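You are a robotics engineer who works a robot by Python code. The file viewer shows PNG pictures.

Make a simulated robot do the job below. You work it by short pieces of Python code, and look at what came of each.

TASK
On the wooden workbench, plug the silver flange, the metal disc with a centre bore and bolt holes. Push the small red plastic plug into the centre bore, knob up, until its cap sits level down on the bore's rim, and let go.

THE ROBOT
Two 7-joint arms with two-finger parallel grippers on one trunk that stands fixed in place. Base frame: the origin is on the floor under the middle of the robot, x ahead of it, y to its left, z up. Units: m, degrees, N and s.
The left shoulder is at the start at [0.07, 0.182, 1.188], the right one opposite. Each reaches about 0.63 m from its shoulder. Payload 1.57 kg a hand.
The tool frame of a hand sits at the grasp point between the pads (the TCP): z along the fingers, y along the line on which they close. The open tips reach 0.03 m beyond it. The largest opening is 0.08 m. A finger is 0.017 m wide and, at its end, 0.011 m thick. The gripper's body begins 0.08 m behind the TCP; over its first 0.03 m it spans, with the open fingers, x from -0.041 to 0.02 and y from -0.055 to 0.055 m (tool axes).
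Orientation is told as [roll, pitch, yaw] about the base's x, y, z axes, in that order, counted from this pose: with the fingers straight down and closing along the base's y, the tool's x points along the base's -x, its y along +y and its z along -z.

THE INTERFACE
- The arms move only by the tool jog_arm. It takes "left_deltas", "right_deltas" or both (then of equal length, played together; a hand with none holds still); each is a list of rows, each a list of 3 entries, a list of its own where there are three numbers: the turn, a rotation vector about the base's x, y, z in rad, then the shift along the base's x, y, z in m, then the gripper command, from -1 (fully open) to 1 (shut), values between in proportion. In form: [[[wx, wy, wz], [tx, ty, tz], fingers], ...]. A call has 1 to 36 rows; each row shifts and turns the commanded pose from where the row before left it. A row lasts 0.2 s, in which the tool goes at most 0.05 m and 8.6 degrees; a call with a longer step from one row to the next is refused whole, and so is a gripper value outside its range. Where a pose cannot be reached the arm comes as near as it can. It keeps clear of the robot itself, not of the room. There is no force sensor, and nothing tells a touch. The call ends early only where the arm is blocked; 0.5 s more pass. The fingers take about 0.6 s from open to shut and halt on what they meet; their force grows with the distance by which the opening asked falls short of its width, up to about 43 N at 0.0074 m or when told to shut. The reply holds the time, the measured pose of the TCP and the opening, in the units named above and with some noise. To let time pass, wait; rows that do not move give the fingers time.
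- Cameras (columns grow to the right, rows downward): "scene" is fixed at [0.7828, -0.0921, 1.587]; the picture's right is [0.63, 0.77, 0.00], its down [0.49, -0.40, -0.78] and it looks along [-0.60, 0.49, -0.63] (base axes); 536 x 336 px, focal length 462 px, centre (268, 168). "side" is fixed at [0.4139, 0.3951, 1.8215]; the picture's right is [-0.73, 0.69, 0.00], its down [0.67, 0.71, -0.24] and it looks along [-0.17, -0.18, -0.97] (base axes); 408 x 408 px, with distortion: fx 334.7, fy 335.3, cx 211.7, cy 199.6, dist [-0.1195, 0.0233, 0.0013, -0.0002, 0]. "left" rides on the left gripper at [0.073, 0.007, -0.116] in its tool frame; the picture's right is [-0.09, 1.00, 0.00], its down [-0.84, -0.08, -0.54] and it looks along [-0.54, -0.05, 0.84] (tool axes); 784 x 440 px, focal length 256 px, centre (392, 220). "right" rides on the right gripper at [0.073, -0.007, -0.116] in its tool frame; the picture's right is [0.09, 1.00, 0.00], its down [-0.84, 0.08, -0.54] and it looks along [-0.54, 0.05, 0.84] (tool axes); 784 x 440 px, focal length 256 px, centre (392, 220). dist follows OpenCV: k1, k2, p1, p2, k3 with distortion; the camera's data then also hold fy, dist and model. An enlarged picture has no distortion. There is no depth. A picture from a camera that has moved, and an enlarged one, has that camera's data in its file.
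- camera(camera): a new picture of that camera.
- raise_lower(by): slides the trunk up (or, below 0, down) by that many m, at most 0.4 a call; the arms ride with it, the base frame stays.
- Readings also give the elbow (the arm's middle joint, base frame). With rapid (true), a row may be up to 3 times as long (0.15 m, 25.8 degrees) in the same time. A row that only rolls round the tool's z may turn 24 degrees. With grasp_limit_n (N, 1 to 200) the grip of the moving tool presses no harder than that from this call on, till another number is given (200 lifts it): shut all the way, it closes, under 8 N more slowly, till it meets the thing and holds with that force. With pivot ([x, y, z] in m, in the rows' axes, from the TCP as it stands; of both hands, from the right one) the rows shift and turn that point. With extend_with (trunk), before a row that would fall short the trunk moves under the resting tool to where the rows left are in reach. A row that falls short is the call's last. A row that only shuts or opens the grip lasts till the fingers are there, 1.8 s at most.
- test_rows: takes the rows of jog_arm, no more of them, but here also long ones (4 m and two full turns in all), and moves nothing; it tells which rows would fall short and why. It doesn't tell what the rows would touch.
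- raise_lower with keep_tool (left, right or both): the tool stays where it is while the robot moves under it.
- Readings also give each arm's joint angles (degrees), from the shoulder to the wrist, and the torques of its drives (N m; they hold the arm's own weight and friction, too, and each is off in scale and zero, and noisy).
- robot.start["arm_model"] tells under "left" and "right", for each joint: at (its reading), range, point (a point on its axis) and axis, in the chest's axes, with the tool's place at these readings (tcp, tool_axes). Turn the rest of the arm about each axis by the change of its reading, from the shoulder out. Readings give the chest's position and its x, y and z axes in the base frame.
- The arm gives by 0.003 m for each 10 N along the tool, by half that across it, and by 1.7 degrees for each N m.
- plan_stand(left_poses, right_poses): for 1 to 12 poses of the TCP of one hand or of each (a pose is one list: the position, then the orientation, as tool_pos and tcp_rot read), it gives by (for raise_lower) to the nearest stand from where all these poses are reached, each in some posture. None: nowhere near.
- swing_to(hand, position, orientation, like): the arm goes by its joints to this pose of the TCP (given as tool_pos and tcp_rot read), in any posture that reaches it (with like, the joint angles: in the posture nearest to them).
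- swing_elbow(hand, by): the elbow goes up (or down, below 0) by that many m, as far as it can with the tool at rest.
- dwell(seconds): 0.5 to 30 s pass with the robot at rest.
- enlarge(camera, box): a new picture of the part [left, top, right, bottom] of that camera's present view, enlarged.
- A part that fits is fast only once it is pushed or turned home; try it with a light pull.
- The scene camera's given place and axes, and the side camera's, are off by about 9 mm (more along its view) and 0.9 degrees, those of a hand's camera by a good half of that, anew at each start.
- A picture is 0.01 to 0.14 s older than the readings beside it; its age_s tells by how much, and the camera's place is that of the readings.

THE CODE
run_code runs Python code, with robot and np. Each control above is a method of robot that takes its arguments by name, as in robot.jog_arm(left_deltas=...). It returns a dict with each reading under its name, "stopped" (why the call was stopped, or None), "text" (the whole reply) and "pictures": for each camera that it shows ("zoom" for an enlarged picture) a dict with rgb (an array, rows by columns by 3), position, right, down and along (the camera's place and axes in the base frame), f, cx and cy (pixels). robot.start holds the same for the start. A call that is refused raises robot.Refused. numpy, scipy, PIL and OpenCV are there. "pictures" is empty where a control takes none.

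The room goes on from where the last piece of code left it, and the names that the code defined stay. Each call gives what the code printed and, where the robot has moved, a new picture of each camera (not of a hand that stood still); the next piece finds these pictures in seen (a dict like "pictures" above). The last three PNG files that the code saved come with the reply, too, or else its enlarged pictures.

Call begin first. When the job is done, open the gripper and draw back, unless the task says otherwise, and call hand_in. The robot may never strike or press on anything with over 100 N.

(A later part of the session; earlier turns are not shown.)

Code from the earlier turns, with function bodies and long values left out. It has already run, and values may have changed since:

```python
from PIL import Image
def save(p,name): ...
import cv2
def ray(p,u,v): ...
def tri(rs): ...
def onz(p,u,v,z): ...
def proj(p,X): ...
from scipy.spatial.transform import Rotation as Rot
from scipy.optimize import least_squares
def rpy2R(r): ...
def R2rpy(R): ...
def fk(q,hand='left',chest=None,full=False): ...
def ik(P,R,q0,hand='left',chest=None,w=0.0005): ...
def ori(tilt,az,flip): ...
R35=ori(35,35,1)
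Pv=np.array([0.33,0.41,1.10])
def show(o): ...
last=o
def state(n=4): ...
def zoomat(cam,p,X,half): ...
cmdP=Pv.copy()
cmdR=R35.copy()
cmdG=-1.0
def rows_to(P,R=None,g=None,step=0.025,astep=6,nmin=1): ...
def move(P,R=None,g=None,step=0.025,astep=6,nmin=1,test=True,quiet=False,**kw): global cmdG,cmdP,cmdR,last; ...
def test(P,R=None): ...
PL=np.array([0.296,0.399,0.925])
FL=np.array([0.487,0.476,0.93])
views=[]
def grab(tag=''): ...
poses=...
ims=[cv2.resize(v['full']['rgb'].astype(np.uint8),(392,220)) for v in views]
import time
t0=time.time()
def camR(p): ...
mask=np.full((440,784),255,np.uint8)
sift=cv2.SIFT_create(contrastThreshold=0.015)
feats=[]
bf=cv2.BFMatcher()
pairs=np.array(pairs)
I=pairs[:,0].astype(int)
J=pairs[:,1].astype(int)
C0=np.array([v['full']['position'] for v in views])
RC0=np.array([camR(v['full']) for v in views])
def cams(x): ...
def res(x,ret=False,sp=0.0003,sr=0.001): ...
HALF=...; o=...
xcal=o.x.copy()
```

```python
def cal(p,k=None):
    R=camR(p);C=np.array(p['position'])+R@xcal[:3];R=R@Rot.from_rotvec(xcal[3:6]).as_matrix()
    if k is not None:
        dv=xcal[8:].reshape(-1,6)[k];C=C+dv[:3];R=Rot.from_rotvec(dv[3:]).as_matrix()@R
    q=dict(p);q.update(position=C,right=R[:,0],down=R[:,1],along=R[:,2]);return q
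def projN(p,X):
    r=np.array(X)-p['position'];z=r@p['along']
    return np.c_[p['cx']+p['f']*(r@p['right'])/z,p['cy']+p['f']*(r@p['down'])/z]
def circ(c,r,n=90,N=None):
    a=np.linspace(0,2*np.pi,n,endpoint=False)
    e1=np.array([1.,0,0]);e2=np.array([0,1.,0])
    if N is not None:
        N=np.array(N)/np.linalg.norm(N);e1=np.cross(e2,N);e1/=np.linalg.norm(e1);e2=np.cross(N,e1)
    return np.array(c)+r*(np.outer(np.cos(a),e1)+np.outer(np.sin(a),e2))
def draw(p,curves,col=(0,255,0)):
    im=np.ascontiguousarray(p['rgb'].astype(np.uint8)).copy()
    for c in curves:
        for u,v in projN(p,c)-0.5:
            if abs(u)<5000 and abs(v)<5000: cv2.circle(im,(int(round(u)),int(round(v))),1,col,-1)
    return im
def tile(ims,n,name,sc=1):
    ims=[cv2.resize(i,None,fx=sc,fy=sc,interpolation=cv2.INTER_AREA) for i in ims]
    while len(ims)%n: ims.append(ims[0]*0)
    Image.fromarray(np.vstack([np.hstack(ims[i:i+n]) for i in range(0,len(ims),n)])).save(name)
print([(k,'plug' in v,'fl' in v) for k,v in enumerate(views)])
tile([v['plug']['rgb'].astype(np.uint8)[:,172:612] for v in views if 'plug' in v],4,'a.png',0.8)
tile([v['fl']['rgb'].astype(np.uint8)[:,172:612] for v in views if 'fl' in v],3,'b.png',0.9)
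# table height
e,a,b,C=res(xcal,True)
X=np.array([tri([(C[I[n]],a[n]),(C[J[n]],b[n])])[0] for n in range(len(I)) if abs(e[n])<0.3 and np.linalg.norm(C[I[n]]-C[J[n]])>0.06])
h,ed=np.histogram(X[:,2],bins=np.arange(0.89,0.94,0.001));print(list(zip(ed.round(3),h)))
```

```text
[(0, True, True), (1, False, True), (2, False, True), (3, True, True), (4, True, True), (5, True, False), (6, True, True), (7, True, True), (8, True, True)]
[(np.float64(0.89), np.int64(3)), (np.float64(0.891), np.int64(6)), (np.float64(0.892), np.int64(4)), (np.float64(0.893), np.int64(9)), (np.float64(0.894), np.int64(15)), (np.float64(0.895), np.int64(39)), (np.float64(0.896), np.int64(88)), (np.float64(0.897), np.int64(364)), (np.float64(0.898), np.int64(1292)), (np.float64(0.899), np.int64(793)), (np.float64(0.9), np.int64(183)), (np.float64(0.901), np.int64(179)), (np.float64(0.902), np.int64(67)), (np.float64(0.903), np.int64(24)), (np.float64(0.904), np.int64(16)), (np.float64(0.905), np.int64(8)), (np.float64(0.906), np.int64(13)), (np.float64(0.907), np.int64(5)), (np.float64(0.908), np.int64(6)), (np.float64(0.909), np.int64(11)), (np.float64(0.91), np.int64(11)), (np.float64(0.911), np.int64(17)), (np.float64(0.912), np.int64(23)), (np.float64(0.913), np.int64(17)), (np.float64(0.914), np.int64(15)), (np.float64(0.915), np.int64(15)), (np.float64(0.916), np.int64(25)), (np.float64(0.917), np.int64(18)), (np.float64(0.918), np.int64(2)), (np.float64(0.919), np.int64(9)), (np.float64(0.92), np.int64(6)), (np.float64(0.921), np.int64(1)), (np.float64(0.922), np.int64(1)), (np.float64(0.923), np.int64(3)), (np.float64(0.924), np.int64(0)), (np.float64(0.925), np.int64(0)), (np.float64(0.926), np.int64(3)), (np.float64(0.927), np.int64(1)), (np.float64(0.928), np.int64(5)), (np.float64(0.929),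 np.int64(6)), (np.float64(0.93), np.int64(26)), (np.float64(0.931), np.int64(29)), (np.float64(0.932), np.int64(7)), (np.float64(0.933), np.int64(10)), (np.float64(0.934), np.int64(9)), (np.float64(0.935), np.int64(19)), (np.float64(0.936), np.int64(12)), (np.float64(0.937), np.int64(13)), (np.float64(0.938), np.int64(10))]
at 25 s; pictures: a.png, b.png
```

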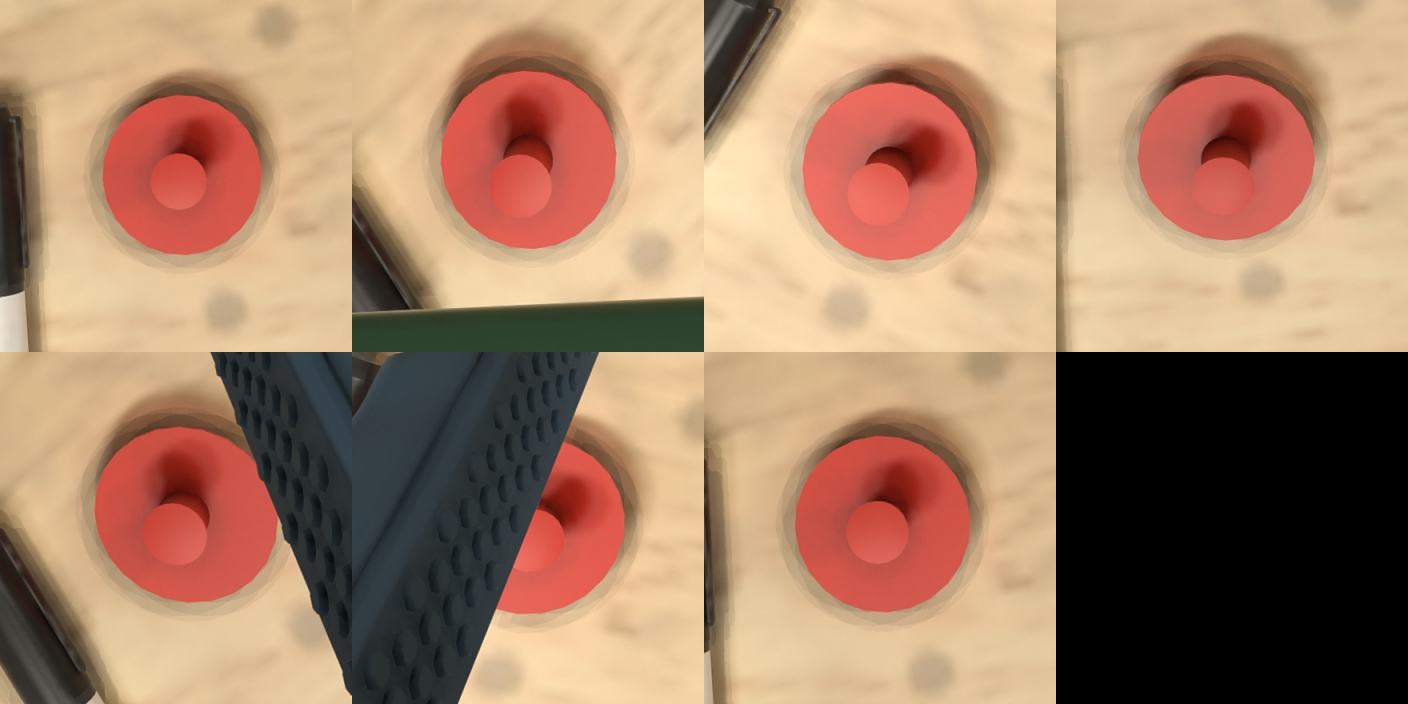

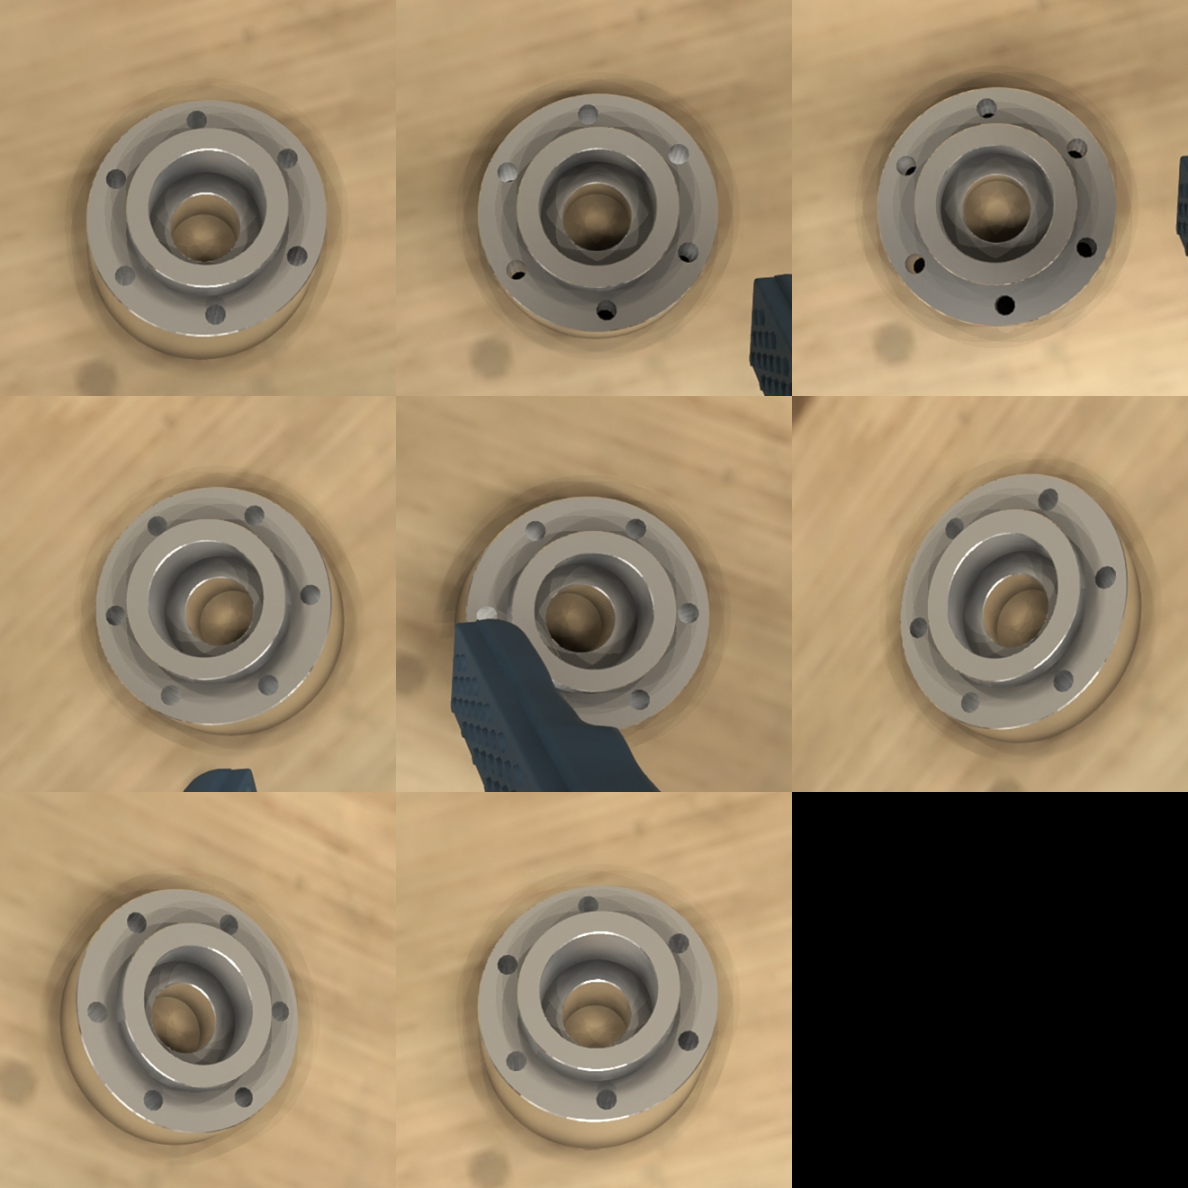

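```python
from scipy.ndimage import map_coordinates,gaussian_filter
def T(k,nm): return cal(views[k][nm],k)
def pl(u,v,col,row): return ((u-352*col)/0.8+172,(v-352*row)/0.8)
def fl(u,v,col,row): return ((u-396*col)/0.9+172,(v-396*row)/0.9)
kn=tri([ray(T(0,'plug'),*pl(179,182,0,0)),ray(T(3,'plug'),*pl(521,186,1,0)),ray(T(4,'plug'),*pl(878,194,2,0)),ray(T(6,'plug'),*pl(175,534,0,1))])
cp=tri([ray(T(0,'plug'),*pl(182,175,0,0)),ray(T(3,'plug'),*pl(528.5,159.5,1,0)),ray(T(4,'plug'),*pl(890,171,2,0)),ray(T(6,'plug'),*pl(187,514.5,0,1))])
bo=tri([ray(T(0,'fl'),*fl(207.5,207,0,0)),ray(T(2,'fl'),*fl(996,204,2,0)),ray(T(3,'fl'),*fl(206,599,0,1)),ray(T(7,'fl'),*fl(197,1005,0,2))])
print(kn,cp,bo)
def edges(p,c,r,win=5,N=None,n=90):
    im=gaussian_filter(p['rgb'].astype(float),(0.8,0.8,0))
    uv=projN(p,circ(c,r,n,N));uv2=projN(p,circ(c,r*1.01,n,N));nn=uv2-uv;nn/=np.linalg.norm(nn,axis=1)[:,None]
    ts=np.arange(-win,win+.01,0.25)
    S=uv[:,None]+ts[None,:,None]*nn[:,None]-0.5
    prof=np.stack([map_coordinates(im[...,ch],[S[...,1],S[...,0]],order=1,mode='nearest') for ch in range(3)],-1)
    g=np.linalg.norm(prof[:,4:]-prof[:,:-4],axis=-1);k=g.argmax(1)
    ok=(g.max(1)>3)&(k>0)&(k<g.shape[1]-1)
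    return (uv+ts[2:-2][k][:,None]*nn)[ok]
def fitc(ps,c,r,wins=(6,4,3),fixz=False,fixr=False):
    x=np.r_[c,r];x0=x.copy()
    for w in wins:
        E=[edges(p,x[:3],x[3],w) for p in ps]
        D=[np.array([ray(p,*e)[1] for e in e_]) for p,e_ in zip(ps,E)]
        def f(x):
            out=[]
            for p,d in zip(ps,D):
                o=p['position'];Q=o+d*((x[2]-o[2])/d[:,2])[:,None]
                out.append((np.linalg.norm(Q[:,:2]-x[:2],axis=1)-x[3])*1000)
            return np.r_[np.concatenate(out),(x[2]-x0[2])*1e6*fixz,(x[3]-x0[3])*1e6*fixr]
        o=least_squares(f,x,loss='soft_l1',f_scale=0.1,x_scale=0.001);x=o.x
    return x,np.median(abs(o.fun))
ps=[T(k,'plug') for k in (0,3,4,5,6,8)]
cap=fitc(ps,cp[0],0.0205);knob=fitc(ps,kn[0],0.0068);print('cap',cap,'knob',knob)
fs=[T(k,'fl') for k in (0,1,2,3,6,7,8)]
bore=fitc(fs,bo[0],0.018);hub=fitc(fs,bo[0],0.0252);disc=fitc(fs,bo[0]-[0,0,0.007],0.039,wins=(8,5,3));print('bore',bore,'hub',hub,'disc',disc)
tile([draw(p,[circ(x[0][:3],x[0][3],40) for x in (cap,knob)])[:,172:612] for p in ps[:3]]+[draw(p,[circ(x[0][:3],x[0][3],40) for x in (bore,hub,disc)])[:,172:612] for p in (fs[0],fs[2],fs[4])],3,'a.png')
```

```text
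(array([0.29868489, 0.39875874, 0.92760326]), [0.0001, 0.0001, 0.0004, 0.0002]) (array([0.29868126, 0.39861256, 0.91032183]), [0.0002, 0.0003, 0.0003, 0.0005]) (array([0.49043034, 0.47500469, 0.92270321]), [0.0003, 0.0003, 0.0002, 0.0005])
cap (array([0.29887763, 0.39886979, 0.91158443, 0.02091616]), np.float64(0.09722773328335078)) knob (array([0.29883136, 0.3988297 , 0.92810978, 0.00697793]), np.float64(0.0876061456245008))
bore (array([0.4901418 , 0.47482119, 0.92349325, 0.01806444]), np.float64(0.13571407337495747)) hub (array([0.4901731 , 0.47483873, 0.92346495, 0.02501245]), np.float64(0.07304792444298193)) disc (array([0.49036186, 0.47498555, 0.91709219, 0.03775842]), np.float64(0.1434595997633209))
at 25 s; pictures: a.png
```

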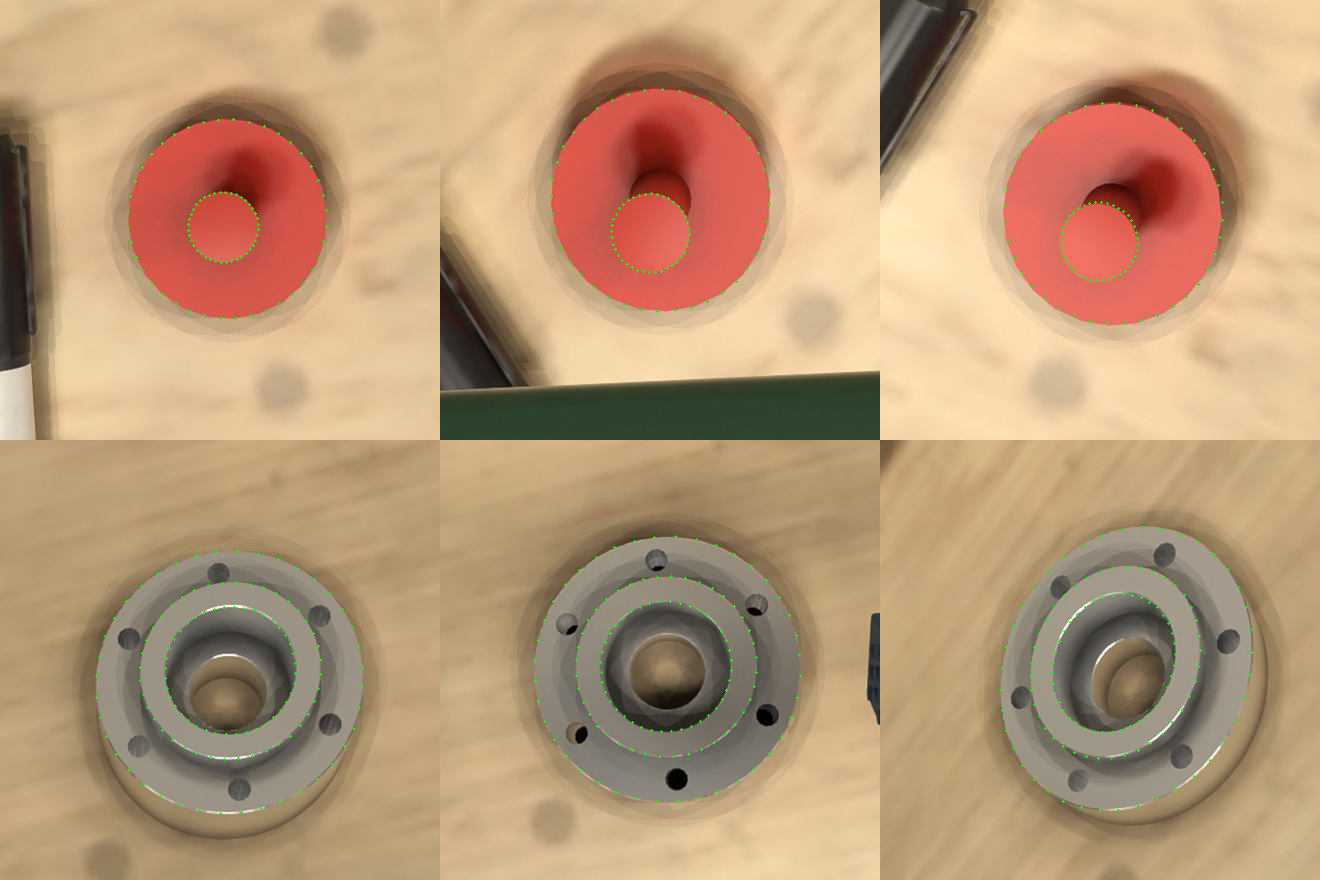

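```python
za=robot.enlarge(camera='left',box=[250,175,380,248])['pictures']['zoom'];save(za,'a.png')
zb=robot.enlarge(camera='left',box=[410,165,540,238])['pictures']['zoom'];save(zb,'b.png')
zc=robot.enlarge(camera='scene',box=[270,140,366,200])['pictures']['zoom'];save(zc,'c.png')
v=views[-1];Rt=rpy2R(v['rpy']);print(Rt.T@(cal(za)['position']-v['P']),Rt.T@(za['position']-v['P']))
```

```text
[ 0.07427774  0.00789601 -0.11094695] [ 0.07170739  0.00703041 -0.11494239]
at 25 s; pictures: a.png, b.png, c.png
```

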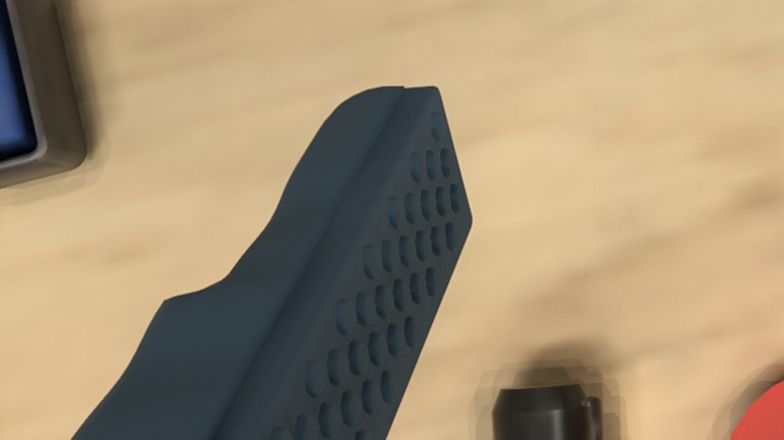

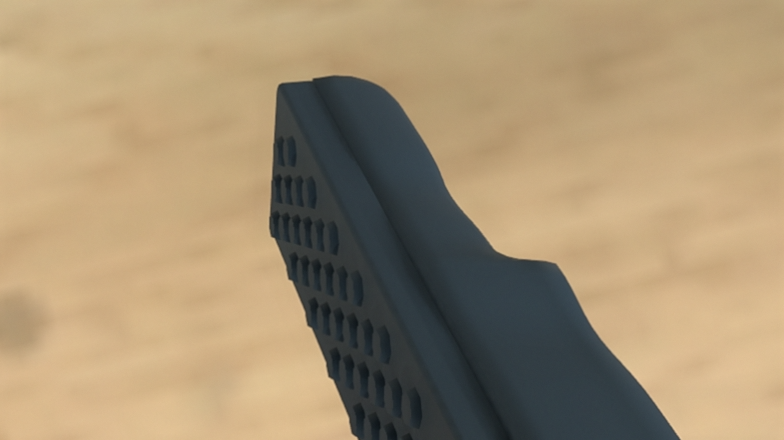

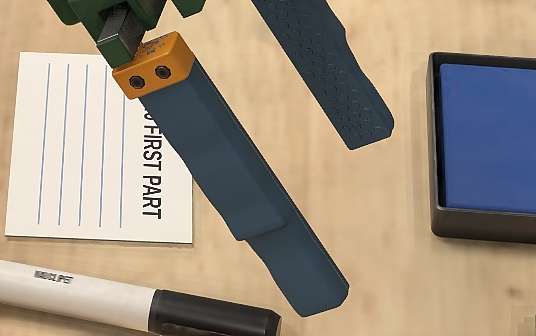

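```python
def tool_ray(p,u,w,P,Rt):
    o,d=ray(p,u,w);return Rt.T@(o-P),Rt.T@d
for nm,a,b in (('upper',(438,87),(279,84)),('lower',(472,222),(269,231))):
    for cc in (cal,lambda x:x):
        o,d1=tool_ray(cc(za),*a,v['P'],Rt);o,d2=tool_ray(cc(zb),*b,v['P'],Rt)
        X,e=tri([(o+[0,0.04005,0],d1),(o-[0,0.04005,0],d2)]);print(nm,(X*1000).round(1),e)
for v_ in views:
    R_=rpy2R(v_['rpy']);print((R_.T@(v_['full']['position']-v_['P'])*1000).round(1),(R_.T@camR(v_['full']))[:,2].round(4))
```

```text
upper [ 9.3  0.1 29.1] [0.0002, 0.0002]
upper [ 7.4 -1.  25.4] [0.0004, 0.0004]
lower [-6.9 -0.1 29.3] [0.0005, 0.0005]
lower [-8.9 -1.3 25.6] [0.0006, 0.0006]
[  71.8    8.7 -116.5] [-0.5392 -0.0474  0.8409]
[  71.9    7.3 -116.6] [-0.5401 -0.049   0.8401]
[  72.2    8.3 -116.2] [-0.5396 -0.0485  0.8405]
[  71.9    8.4 -115.9] [-0.5386 -0.0522  0.8409]
[  70.1    7.7 -117.5] [-0.5377 -0.0498  0.8417]
[  72.4    6.2 -115.4] [-0.5381 -0.0519  0.8413]
[  71.5    8.7 -117.5] [-0.5389 -0.0506  0.8408]
[  70.5    8.3 -115. ] [-0.5416 -0.0502  0.8391]
[  71.7    7.  -114.9] [-0.5381 -0.0504  0.8414]
at 25 s; pictures: none, as the robot has not moved
```

```python
for k,v_ in enumerate(views):
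    c=cal(v_['full'],k);R_=rpy2R(v_['rpy']);Rc=v_['cmdR']
    print(k,'vs read',(R_.T@(c['position']-v_['P'])*1000).round(1),'vs cmd',(Rc.T@(c['position']-v_['cmdP'])*1000).round(1),'given vs cmd',(Rc.T@(v_['full']['position']-v_['cmdP'])*1000).round(1))
```

```text
0 vs read [  74.3    8.8 -112.4] vs cmd [  75.4    8.1 -110.6] given vs cmd [  72.9    8.  -114.6]
1 vs read [  74.6    8.4 -112.9] vs cmd [  75.8    8.4 -110.7] given vs cmd [  73.1    7.3 -114.5]
2 vs read [  74.     9.2 -111.6] vs cmd [  74.7    8.5 -111.7] given vs cmd [  72.9    7.6 -116.2]
3 vs read [  74.7    9.1 -111.4] vs cmd [  74.7    8.7 -110.5] given vs cmd [  71.9    8.  -114.9]
4 vs read [  73.     8.6 -113.3] vs cmd [  73.2    7.9 -112.8] given vs cmd [  70.3    7.  -117.1]
5 vs read [  74.8    8.1 -111.6] vs cmd [  74.6    9.1 -112.5] given vs cmd [  72.1    7.1 -116.3]
6 vs read [  73.9    9.1 -113.3] vs cmd [  76.9    9.6 -111.6] given vs cmd [  74.6    9.2 -115.8]
7 vs read [  73.2    8.4 -110.8] vs cmd [  74.1   10.  -112.4] given vs cmd [  71.4    9.9 -116.6]
8 vs read [  74.6    8.5 -112.1] vs cmd [  74.7   11.  -111.7] given vs cmd [  71.8    9.6 -114.6]
at 25 s; pictures: none, as the robot has not moved
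```

```python
o=robot.raise_lower(by=0.06);show(o)
cmdP=cmdP+[0,0,0.06]
fw=np.array([np.cos(np.radians(35)),np.sin(np.radians(35)),0]);lf=np.array([-fw[1],fw[0],0]);up=np.array([0,0,1.])
PL=np.array([0.29885,0.39885,0.9116]);FL=np.array([0.49016,0.47483,0.9235])
G=PL-0.011*fw;G[2]=0.943
test(G+[0,0,0.04],R35);test(G,R35)
move(G+[0,0,0.04],R35,g=0.15,step=0.02)
# finger frame, fixed to the camera
camF=np.array([0.0731,0.0079,-0.1102]);RcF=rpy2R(views[-1]['rpy']).T@camR(cal(views[-1]['full']))
def fingerframe(c):
    Rf=camR(c)@RcF.T;return c['position']-Rf@camF,Rf
def look(X,half=0.045):
    o=robot.dwell(seconds=0.5)
    p=robot.camera(camera='left')['pictures']['left'];c=cal(p)
    d=(X-c['position'])@c['along']
    z=zoomat('left',c,X,max(37,half/d*p['f']))['pictures']['zoom']
    return o,cal(z)
def rel(X): return np.array([X@fw,X@lf,X[2]])*1000
o,z=look(PL)
x,e=fitc([z],PL,0.02092,wins=(14,6,3),fixr=True);print(x,e)
xk,e=fitc([z],x[:3]+[0,0,0.0165],0.00698,wins=(8,4,3),fixr=True);print(xk,e)
Pf,Rf=fingerframe(z);print('cap rel finger',rel(x[:3]-Pf).round(2),'knob',rel(xk[:3]-Pf).round(2),R2rpy(Rf).round(2))
Image.fromarray(draw(z,[circ(x[:3],x[3],40),circ(xk[:3],xk[3],20)])).save('a.png')
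```

```text
{'stopped': None, 'clock': 26.8, 'left_tool_pos': [0.3322, 0.4086, 1.1096], 'left_tcp_rot': [-0.2, 34.7, -144.8], 'left_width': 0.0801, 'left_joint angles': [130.3, -11.0, 112.9, 127.4, 104.7, 50.0, -90.7], 'left_joint torques': [4.8, -2.48, -2.16, -1.62, 0.46, 0.09, 0.06], 'left_elbow': [0.2405, 0.1627, 1.3858], 'chest position': [0.0027, 0.0018, 1.2467]}
every row is in reach
every row is in reach
t 28.6 stop None pos [0.2918, 0.391, 0.984] err [ 2.  -1.5  1. ] rot [-0.2, 34.9, -145.0] w 0.0345 q [103.1, -1.4, 129.9, 134.3, 148.5, 65.4, -120.3] chest z 1.2504
[0.29912722 0.3988018  0.91179055 0.02092   ] 0.04858507006847562
[0.29911283 0.39878381 0.92845004 0.00698   ] 0.04608512557253627
cap rel finger [ 10.32   2.93 -74.81] knob [ 10.3    2.93 -58.15] [  -0.21   34.81 -144.89]
at 29 s; pictures: scene, right, left, side, a.png
```

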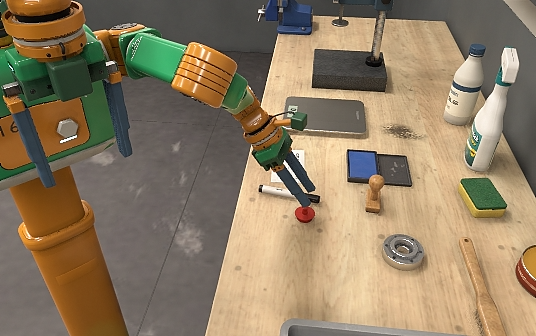

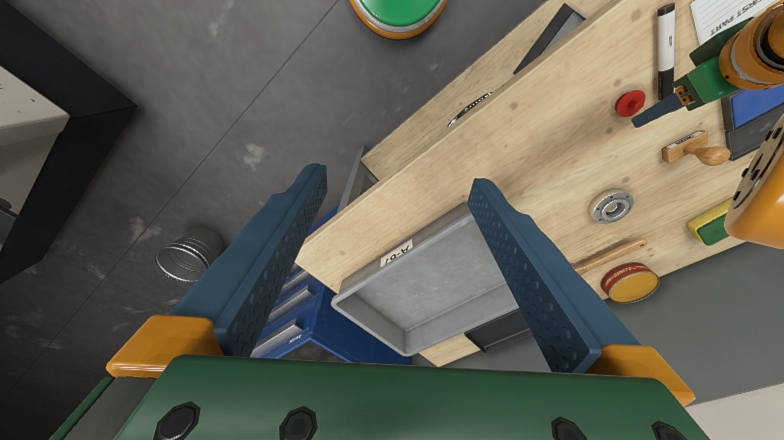

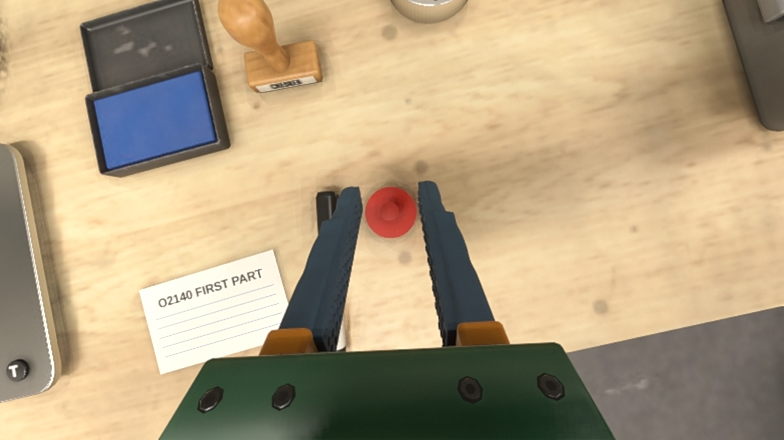

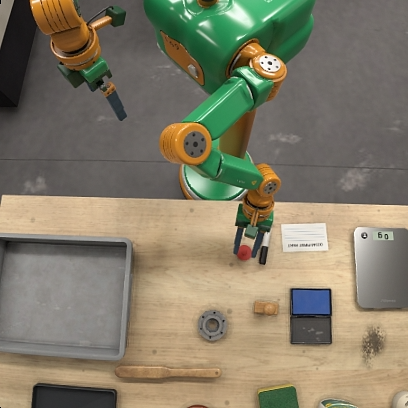

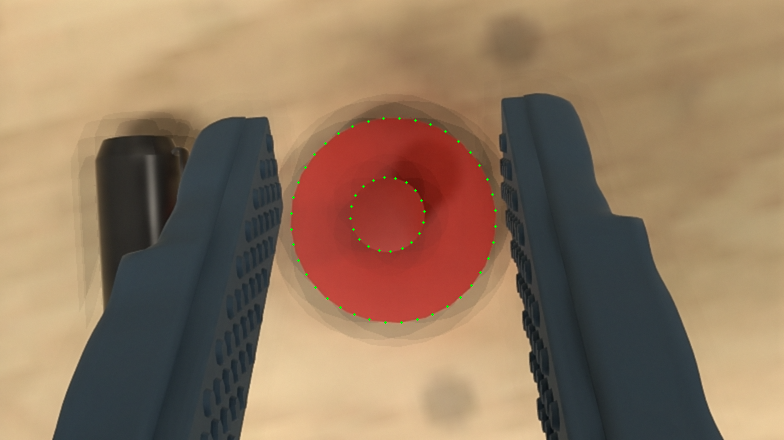

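```python
def plugrel(X,save_as='a.png'):
    o,z=look(X)
    xk,e=fitc([z],X+[0,0,0.0166],0.00698,wins=(12,5,3),fixr=True)
    x,e2=fitc([z],xk[:3]-[0,0,0.0166],0.02092,wins=(6,4,3),fixr=True)
    Pf,Rf=fingerframe(z);print('cap',x[:3].round(4),'rel',rel(x[:3]-Pf).round(2),'knob',rel(xk[:3]-Pf).round(2),R2rpy(Rf).round(2),round(e,3),round(e2,3))
    Image.fromarray(draw(z,[circ(x[:3],x[3],40),circ(xk[:3],xk[3],20)])).save(save_as)
    return x[:3],xk[:3],Pf,Rf,z
move(cmdP+0.0029*lf-0.0007*fw-0.0364*up,step=0.01)
r_=plugrel(PL)
def side(X,cam='right',half=0.045,name='b.png'):
    p=robot.camera(camera=cam)['pictures'][cam];d=(X-p['position'])@p['along']
    z=zoomat(cam,p,X,max(p['rgb'].shape[0]/12,half/d*p['f']))['pictures']['zoom'];save(z,name);return z
side(PL+[0,0,.015]);side(PL+[0,0,.015],'scene',name='c.png');
```

```text
t 30.2 stop None pos [0.289, 0.3937, 0.9466] err [ 1.4 -0.8  0. ] rot [-0.2, 35.0, -145.0] w 0.0345 q [93.5, 1.0, 134.7, 127.9, 156.2, 67.0, -121.2] chest z 1.2504
cap [0.3002 0.3981 0.9117] rel [ 11.7   -1.02 -36.69] knob [ 11.64  -1.05 -19.85] [  -0.22   34.82 -144.8 ] 0.045 0.054
at 31 s; pictures: scene, left, side, a.png, b.png, c.png
```

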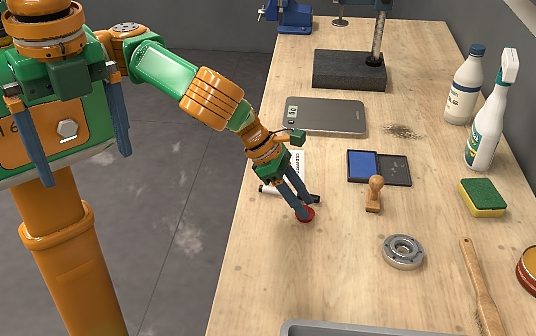

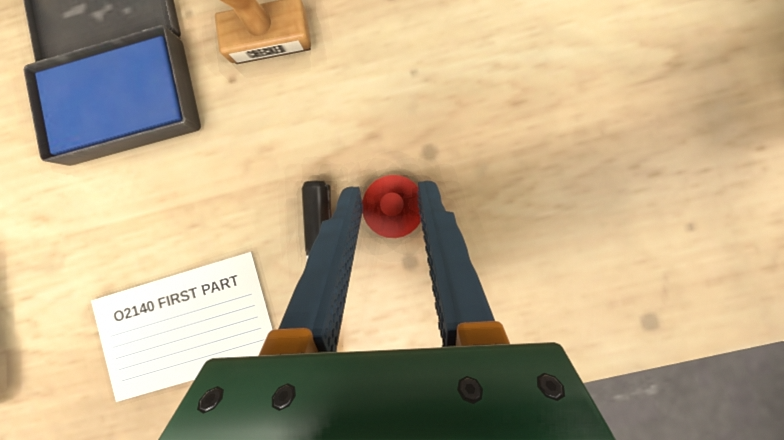

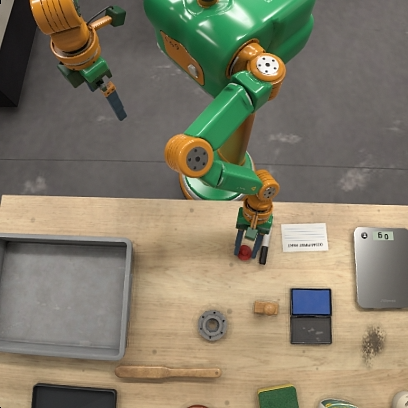

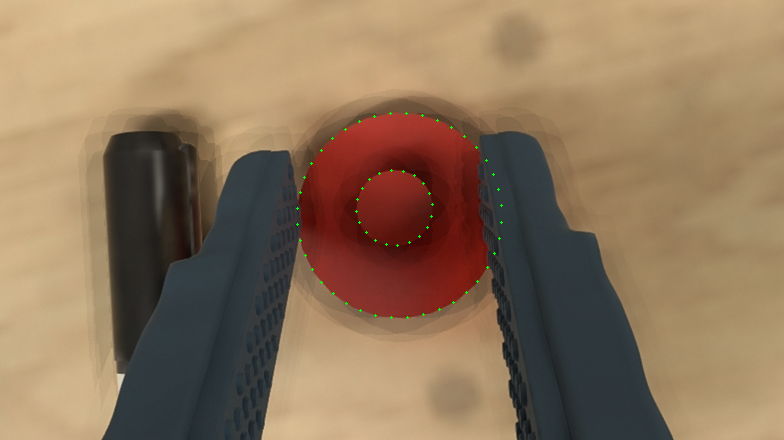

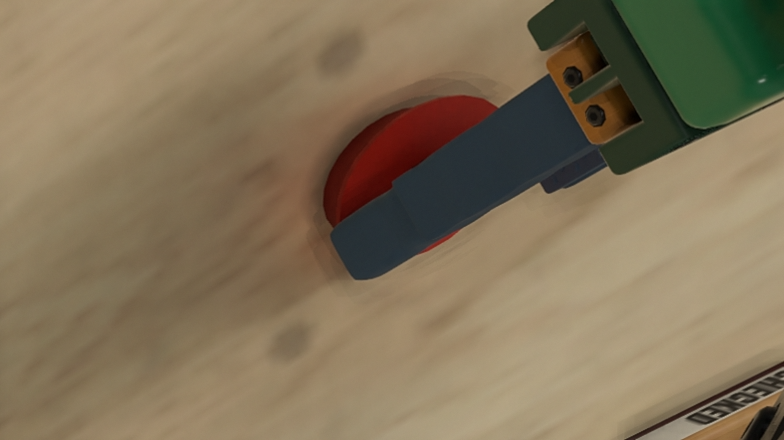

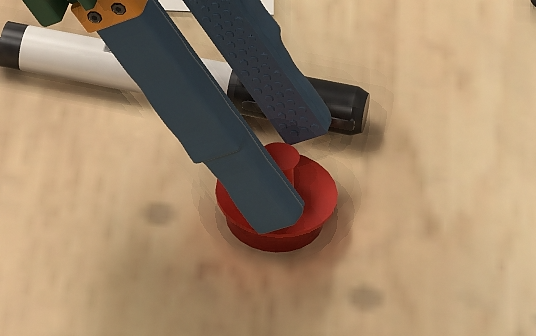

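```python
move(cmdP-0.001*lf+0.0007*fw-0.005*up,step=0.003)
r_=plugrel(PL)
```

```text
t 31.7 stop None pos [0.2898, 0.3919, 0.9429] err [ 1.1 -2.2  1.3] rot [-0.2, 35.0, -145.0] w 0.0345 q [93.8, 1.6, 135.9, 127.2, 156.8, 65.9, -122.2] chest z 1.2494
cap [0.2992 0.399  0.9115] rel [ 11.19   0.39 -33.32] knob [ 11.08   0.27 -16.31] [-9.000e-02  3.485e+01 -1.447e+02] 0.042 0.054
at 32 s; pictures: scene, left, side, a.png
```

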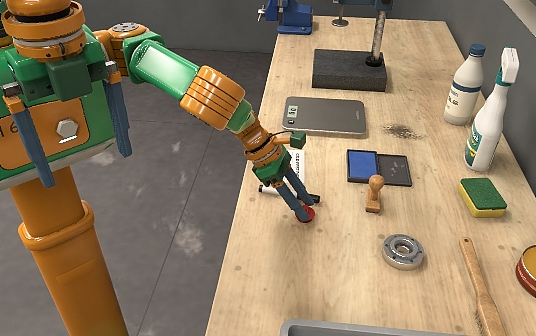

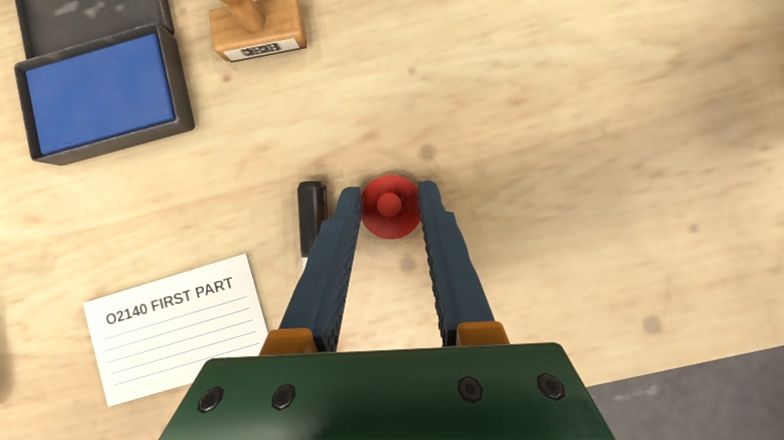

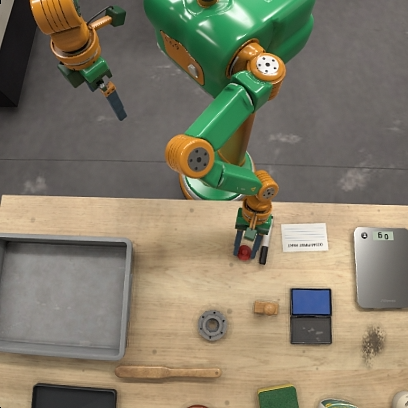

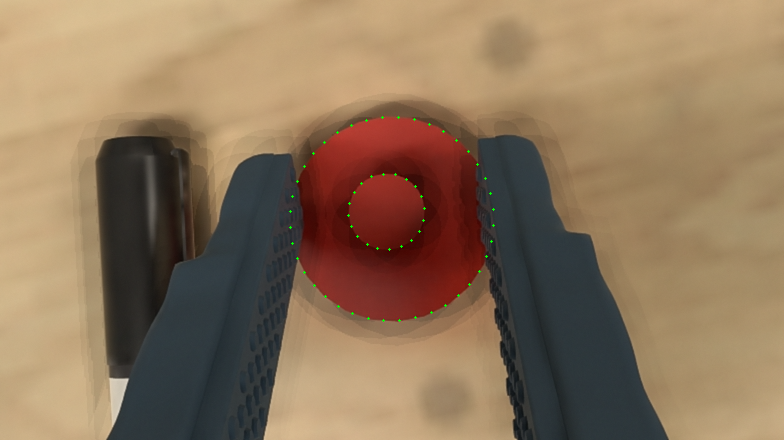

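```python
move(cmdP-0.0015*up)
r_=plugrel(PL,'b.png')
move(cmdP,g=0.5,nmin=2)
move(cmdP,g=1.0,nmin=6,grasp_limit_n=35)
r_=plugrel(PL)
side(PL+[0,0,.015],'scene',name='c.png');
```

```text
t 32.6 stop None pos [0.2899, 0.3921, 0.9428] err [ 1.2 -2.   2.7] rot [-0.2, 35.1, -145.0] w 0.0345 q [93.6, 1.6, 135.9, 127.0, 157.0, 65.9, -122.2] chest z 1.2495
cap [0.2992 0.399  0.9114] rel [ 11.26   0.38 -33.17] knob [ 11.16   0.3  -16.27] [-1.2000e-01  3.4970e+01 -1.4469e+02] 0.045 0.053
t 33.9 stop None pos [0.2895, 0.3923, 0.9426] err [ 0.8 -1.8  2.5] rot [-0.2, 35.3, -144.9] w 0.0208 q [93.4, 1.6, 136.0, 127.0, 157.3, 66.2, -122.3] chest z 1.2486
t 35.7 stop None pos [0.2893, 0.3919, 0.9428] err [ 0.6 -2.2  2.7] rot [-0.2, 35.3, -145.3] w 0.0106 q [93.2, 1.7, 135.8, 127.0, 157.1, 66.6, -122.5] chest z 1.2486
cap [0.2988 0.3994 0.912 ] rel [ 11.5    0.2  -33.08] knob [ 1.125e+01  1.000e-02 -1.567e+01] [  -0.18   35.13 -145.12] 0.059 0.066
at 36 s; pictures: scene, left, side, b.png, a.png, c.png
```

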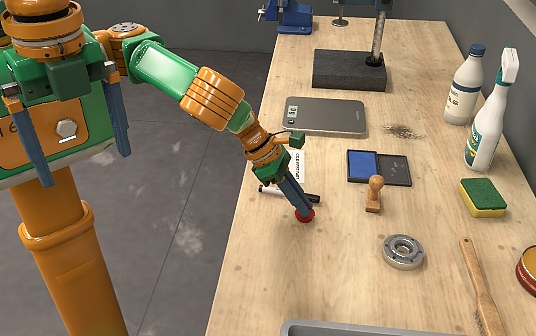

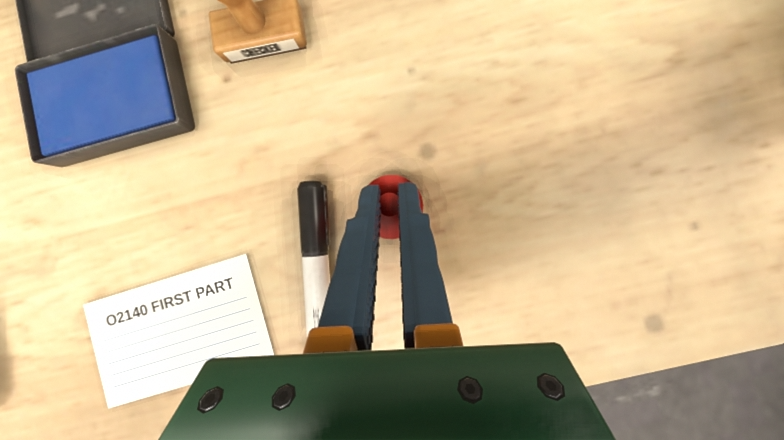

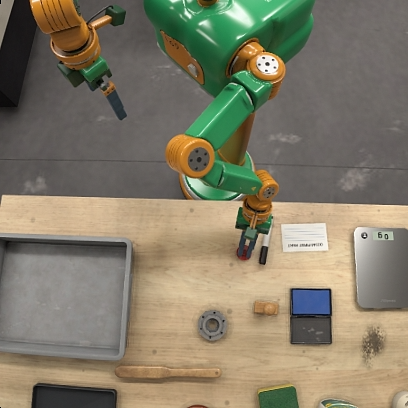

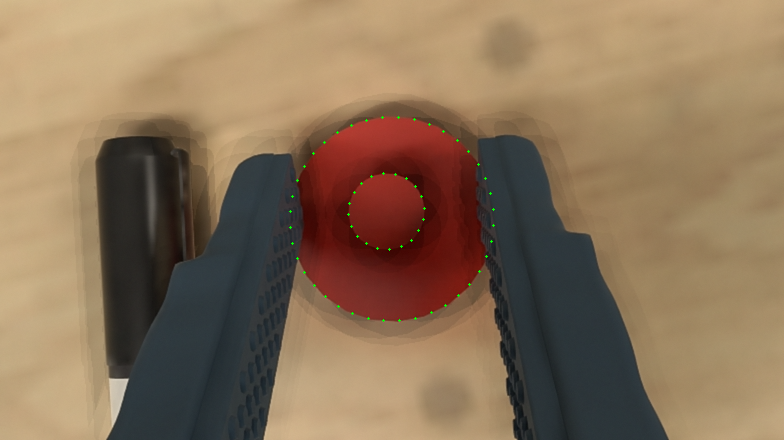

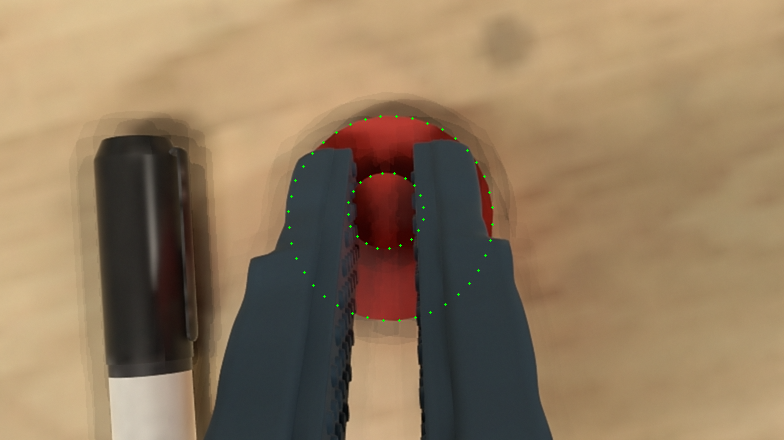

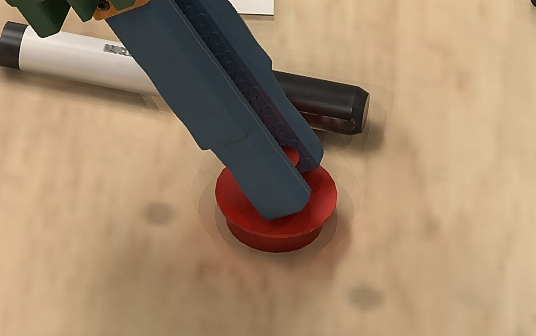

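```python
print(last['left_joint torques'])
move(cmdP+0.015*up,step=0.005)
print(last['left_joint torques'])
move(cmdP+0.045*up,step=0.015)
print(last['left_joint torques'])
X=PL+0.058*up
r_=plugrel(X)
side(X,'right');side(X,'scene',name='c.png');
```

```text
[2.53, 0.09, -0.44, 0.91, -0.52, -0.28, 0.02]
t 37.5 stop None pos [0.2904, 0.3938, 0.9556] err [ 1.7 -0.3  0.5] rot [-0.3, 35.1, -145.3] w 0.0106 q [96.0, 0.9, 133.5, 129.6, 154.2, 66.9, -121.6] chest z 1.249
[4.91, -0.92, -1.96, 0.66, 0.63, 0.4, 0.01]
t 38.6 stop None pos [0.2907, 0.3933, 0.9996] err [ 2.  -0.8 -0.5] rot [-0.1, 35.0, -145.3] w 0.0106 q [106.2, -1.7, 126.7, 136.3, 144.2, 65.8, -119.8] chest z 1.2476
[4.99, -1.43, -2.02, -0.31, 0.48, 0.2, 0.08]
cap [0.2987 0.3993 0.9682] rel [ 11.42   0.32 -33.56] knob [ 11.32   0.22 -16.48] [  -0.25   34.93 -145.21] 0.033 0.052
at 39 s; pictures: scene, left, side, a.png, b.png, c.png
```

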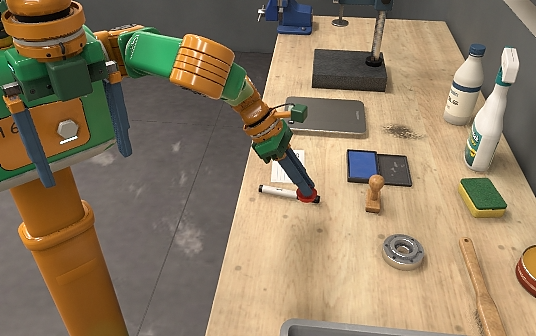

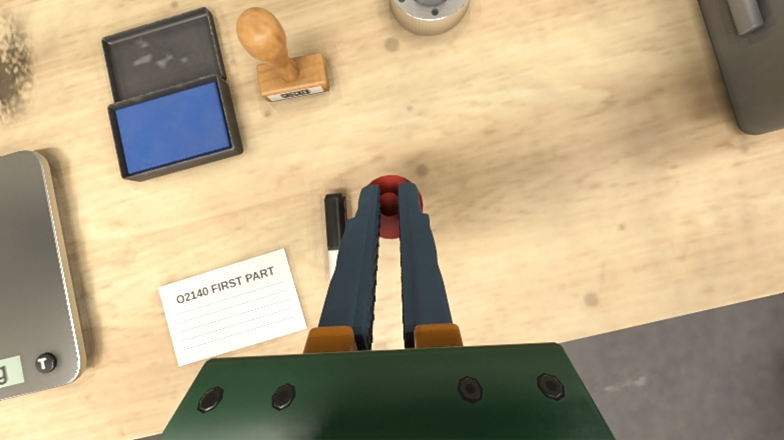

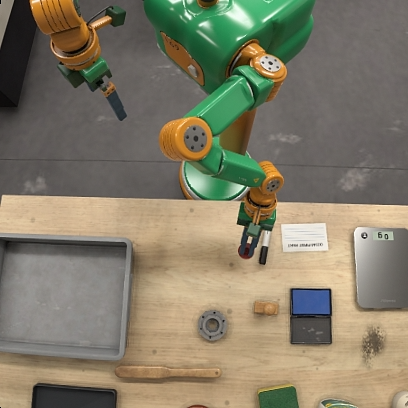

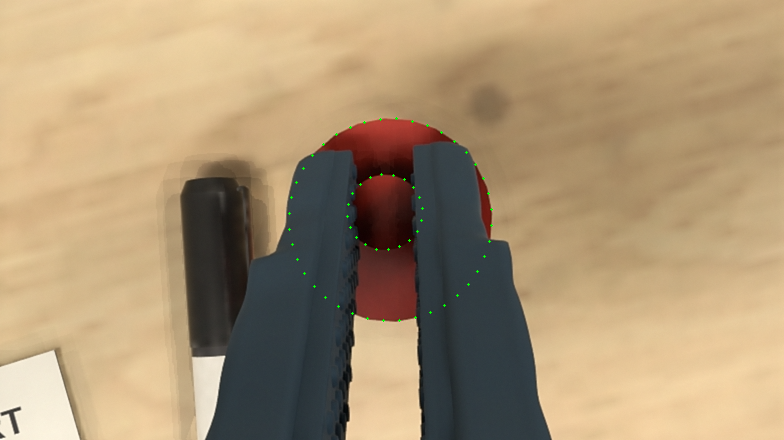

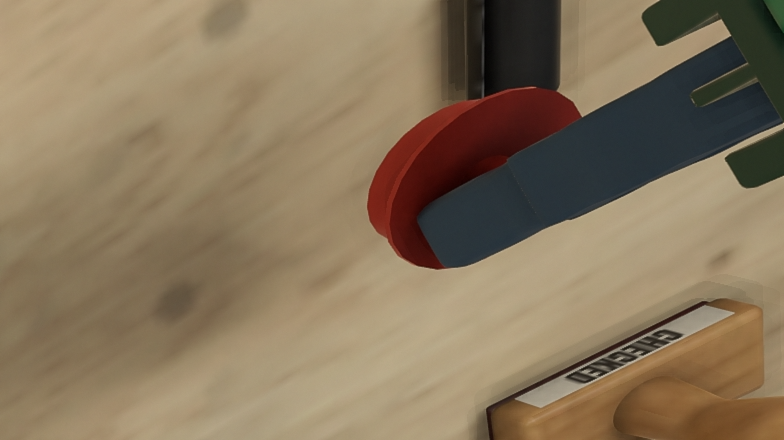

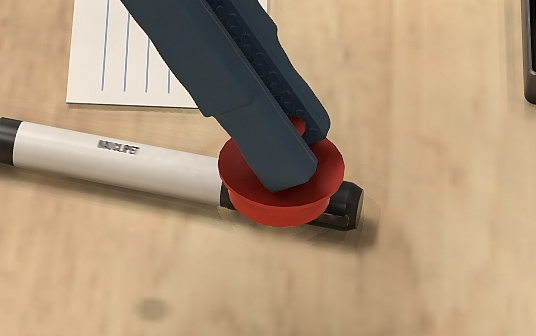

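```python
off=cmdP-r_[0]
print(off)
move([0.41,0.44,1.06],step=0.02)
o=robot.raise_lower(by=-0.06);show(o);cmdP=cmdP-0.06*up
H=FL-0.0114*fw-0.0003*lf;H[2]=0.990
test(H);test(H-0.045*up)
move(H,step=0.015)
r_=plugrel(np.r_[FL[:2],0.959])
side(FL+0.015*up,'right',0.06);side(FL+0.015*up,'scene',0.06,name='c.png');
```

```text
[-0.00991621 -0.00521036  0.03193762]
t 41.2 stop None pos [0.4115, 0.4377, 1.06] err [ 1.5 -2.3  0. ] rot [-0.2, 35.1, -145.3] w 0.0108 q [118.4, 0.2, 124.8, 100.7, 106.9, 37.7, -80.0] chest z 1.2486
{'stopped': None, 'clock': 42.5, 'left_tool_pos': [0.4117, 0.4382, 0.9999], 'left_tcp_rot': [-0.2, 35.1, -145.3], 'left_width': 0.0108, 'left_joint angles': [119.3, 0.5, 125.2, 100.5, 105.7, 37.0, -79.6], 'left_joint torques': [5.56, -1.35, -1.85, -2.34, 0.54, -0.17, 0.02], 'left_elbow': [0.2685, 0.1989, 1.2828], 'chest position': [0.0028, 0.0015, 1.1869]}
every row is in reach
every row is in reach
t 44.2 stop None pos [0.4818, 0.4668, 0.9889] err [ 0.8 -1.2 -1.1] rot [-0.2, 35.1, -145.3] w 0.0108 q [105.0, 8.7, 122.0, 65.6, 86.9, 38.3, -46.0] chest z 1.1882
cap [0.4912 0.4753 0.9539] rel [ 12.74   1.85 -37.16] knob [ 13.11   1.35 -20.96] [  -0.24   34.9  -145.21] 0.142 0.151
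at 45 s; pictures: scene, right, left, side, a.png, b.png, c.png
```

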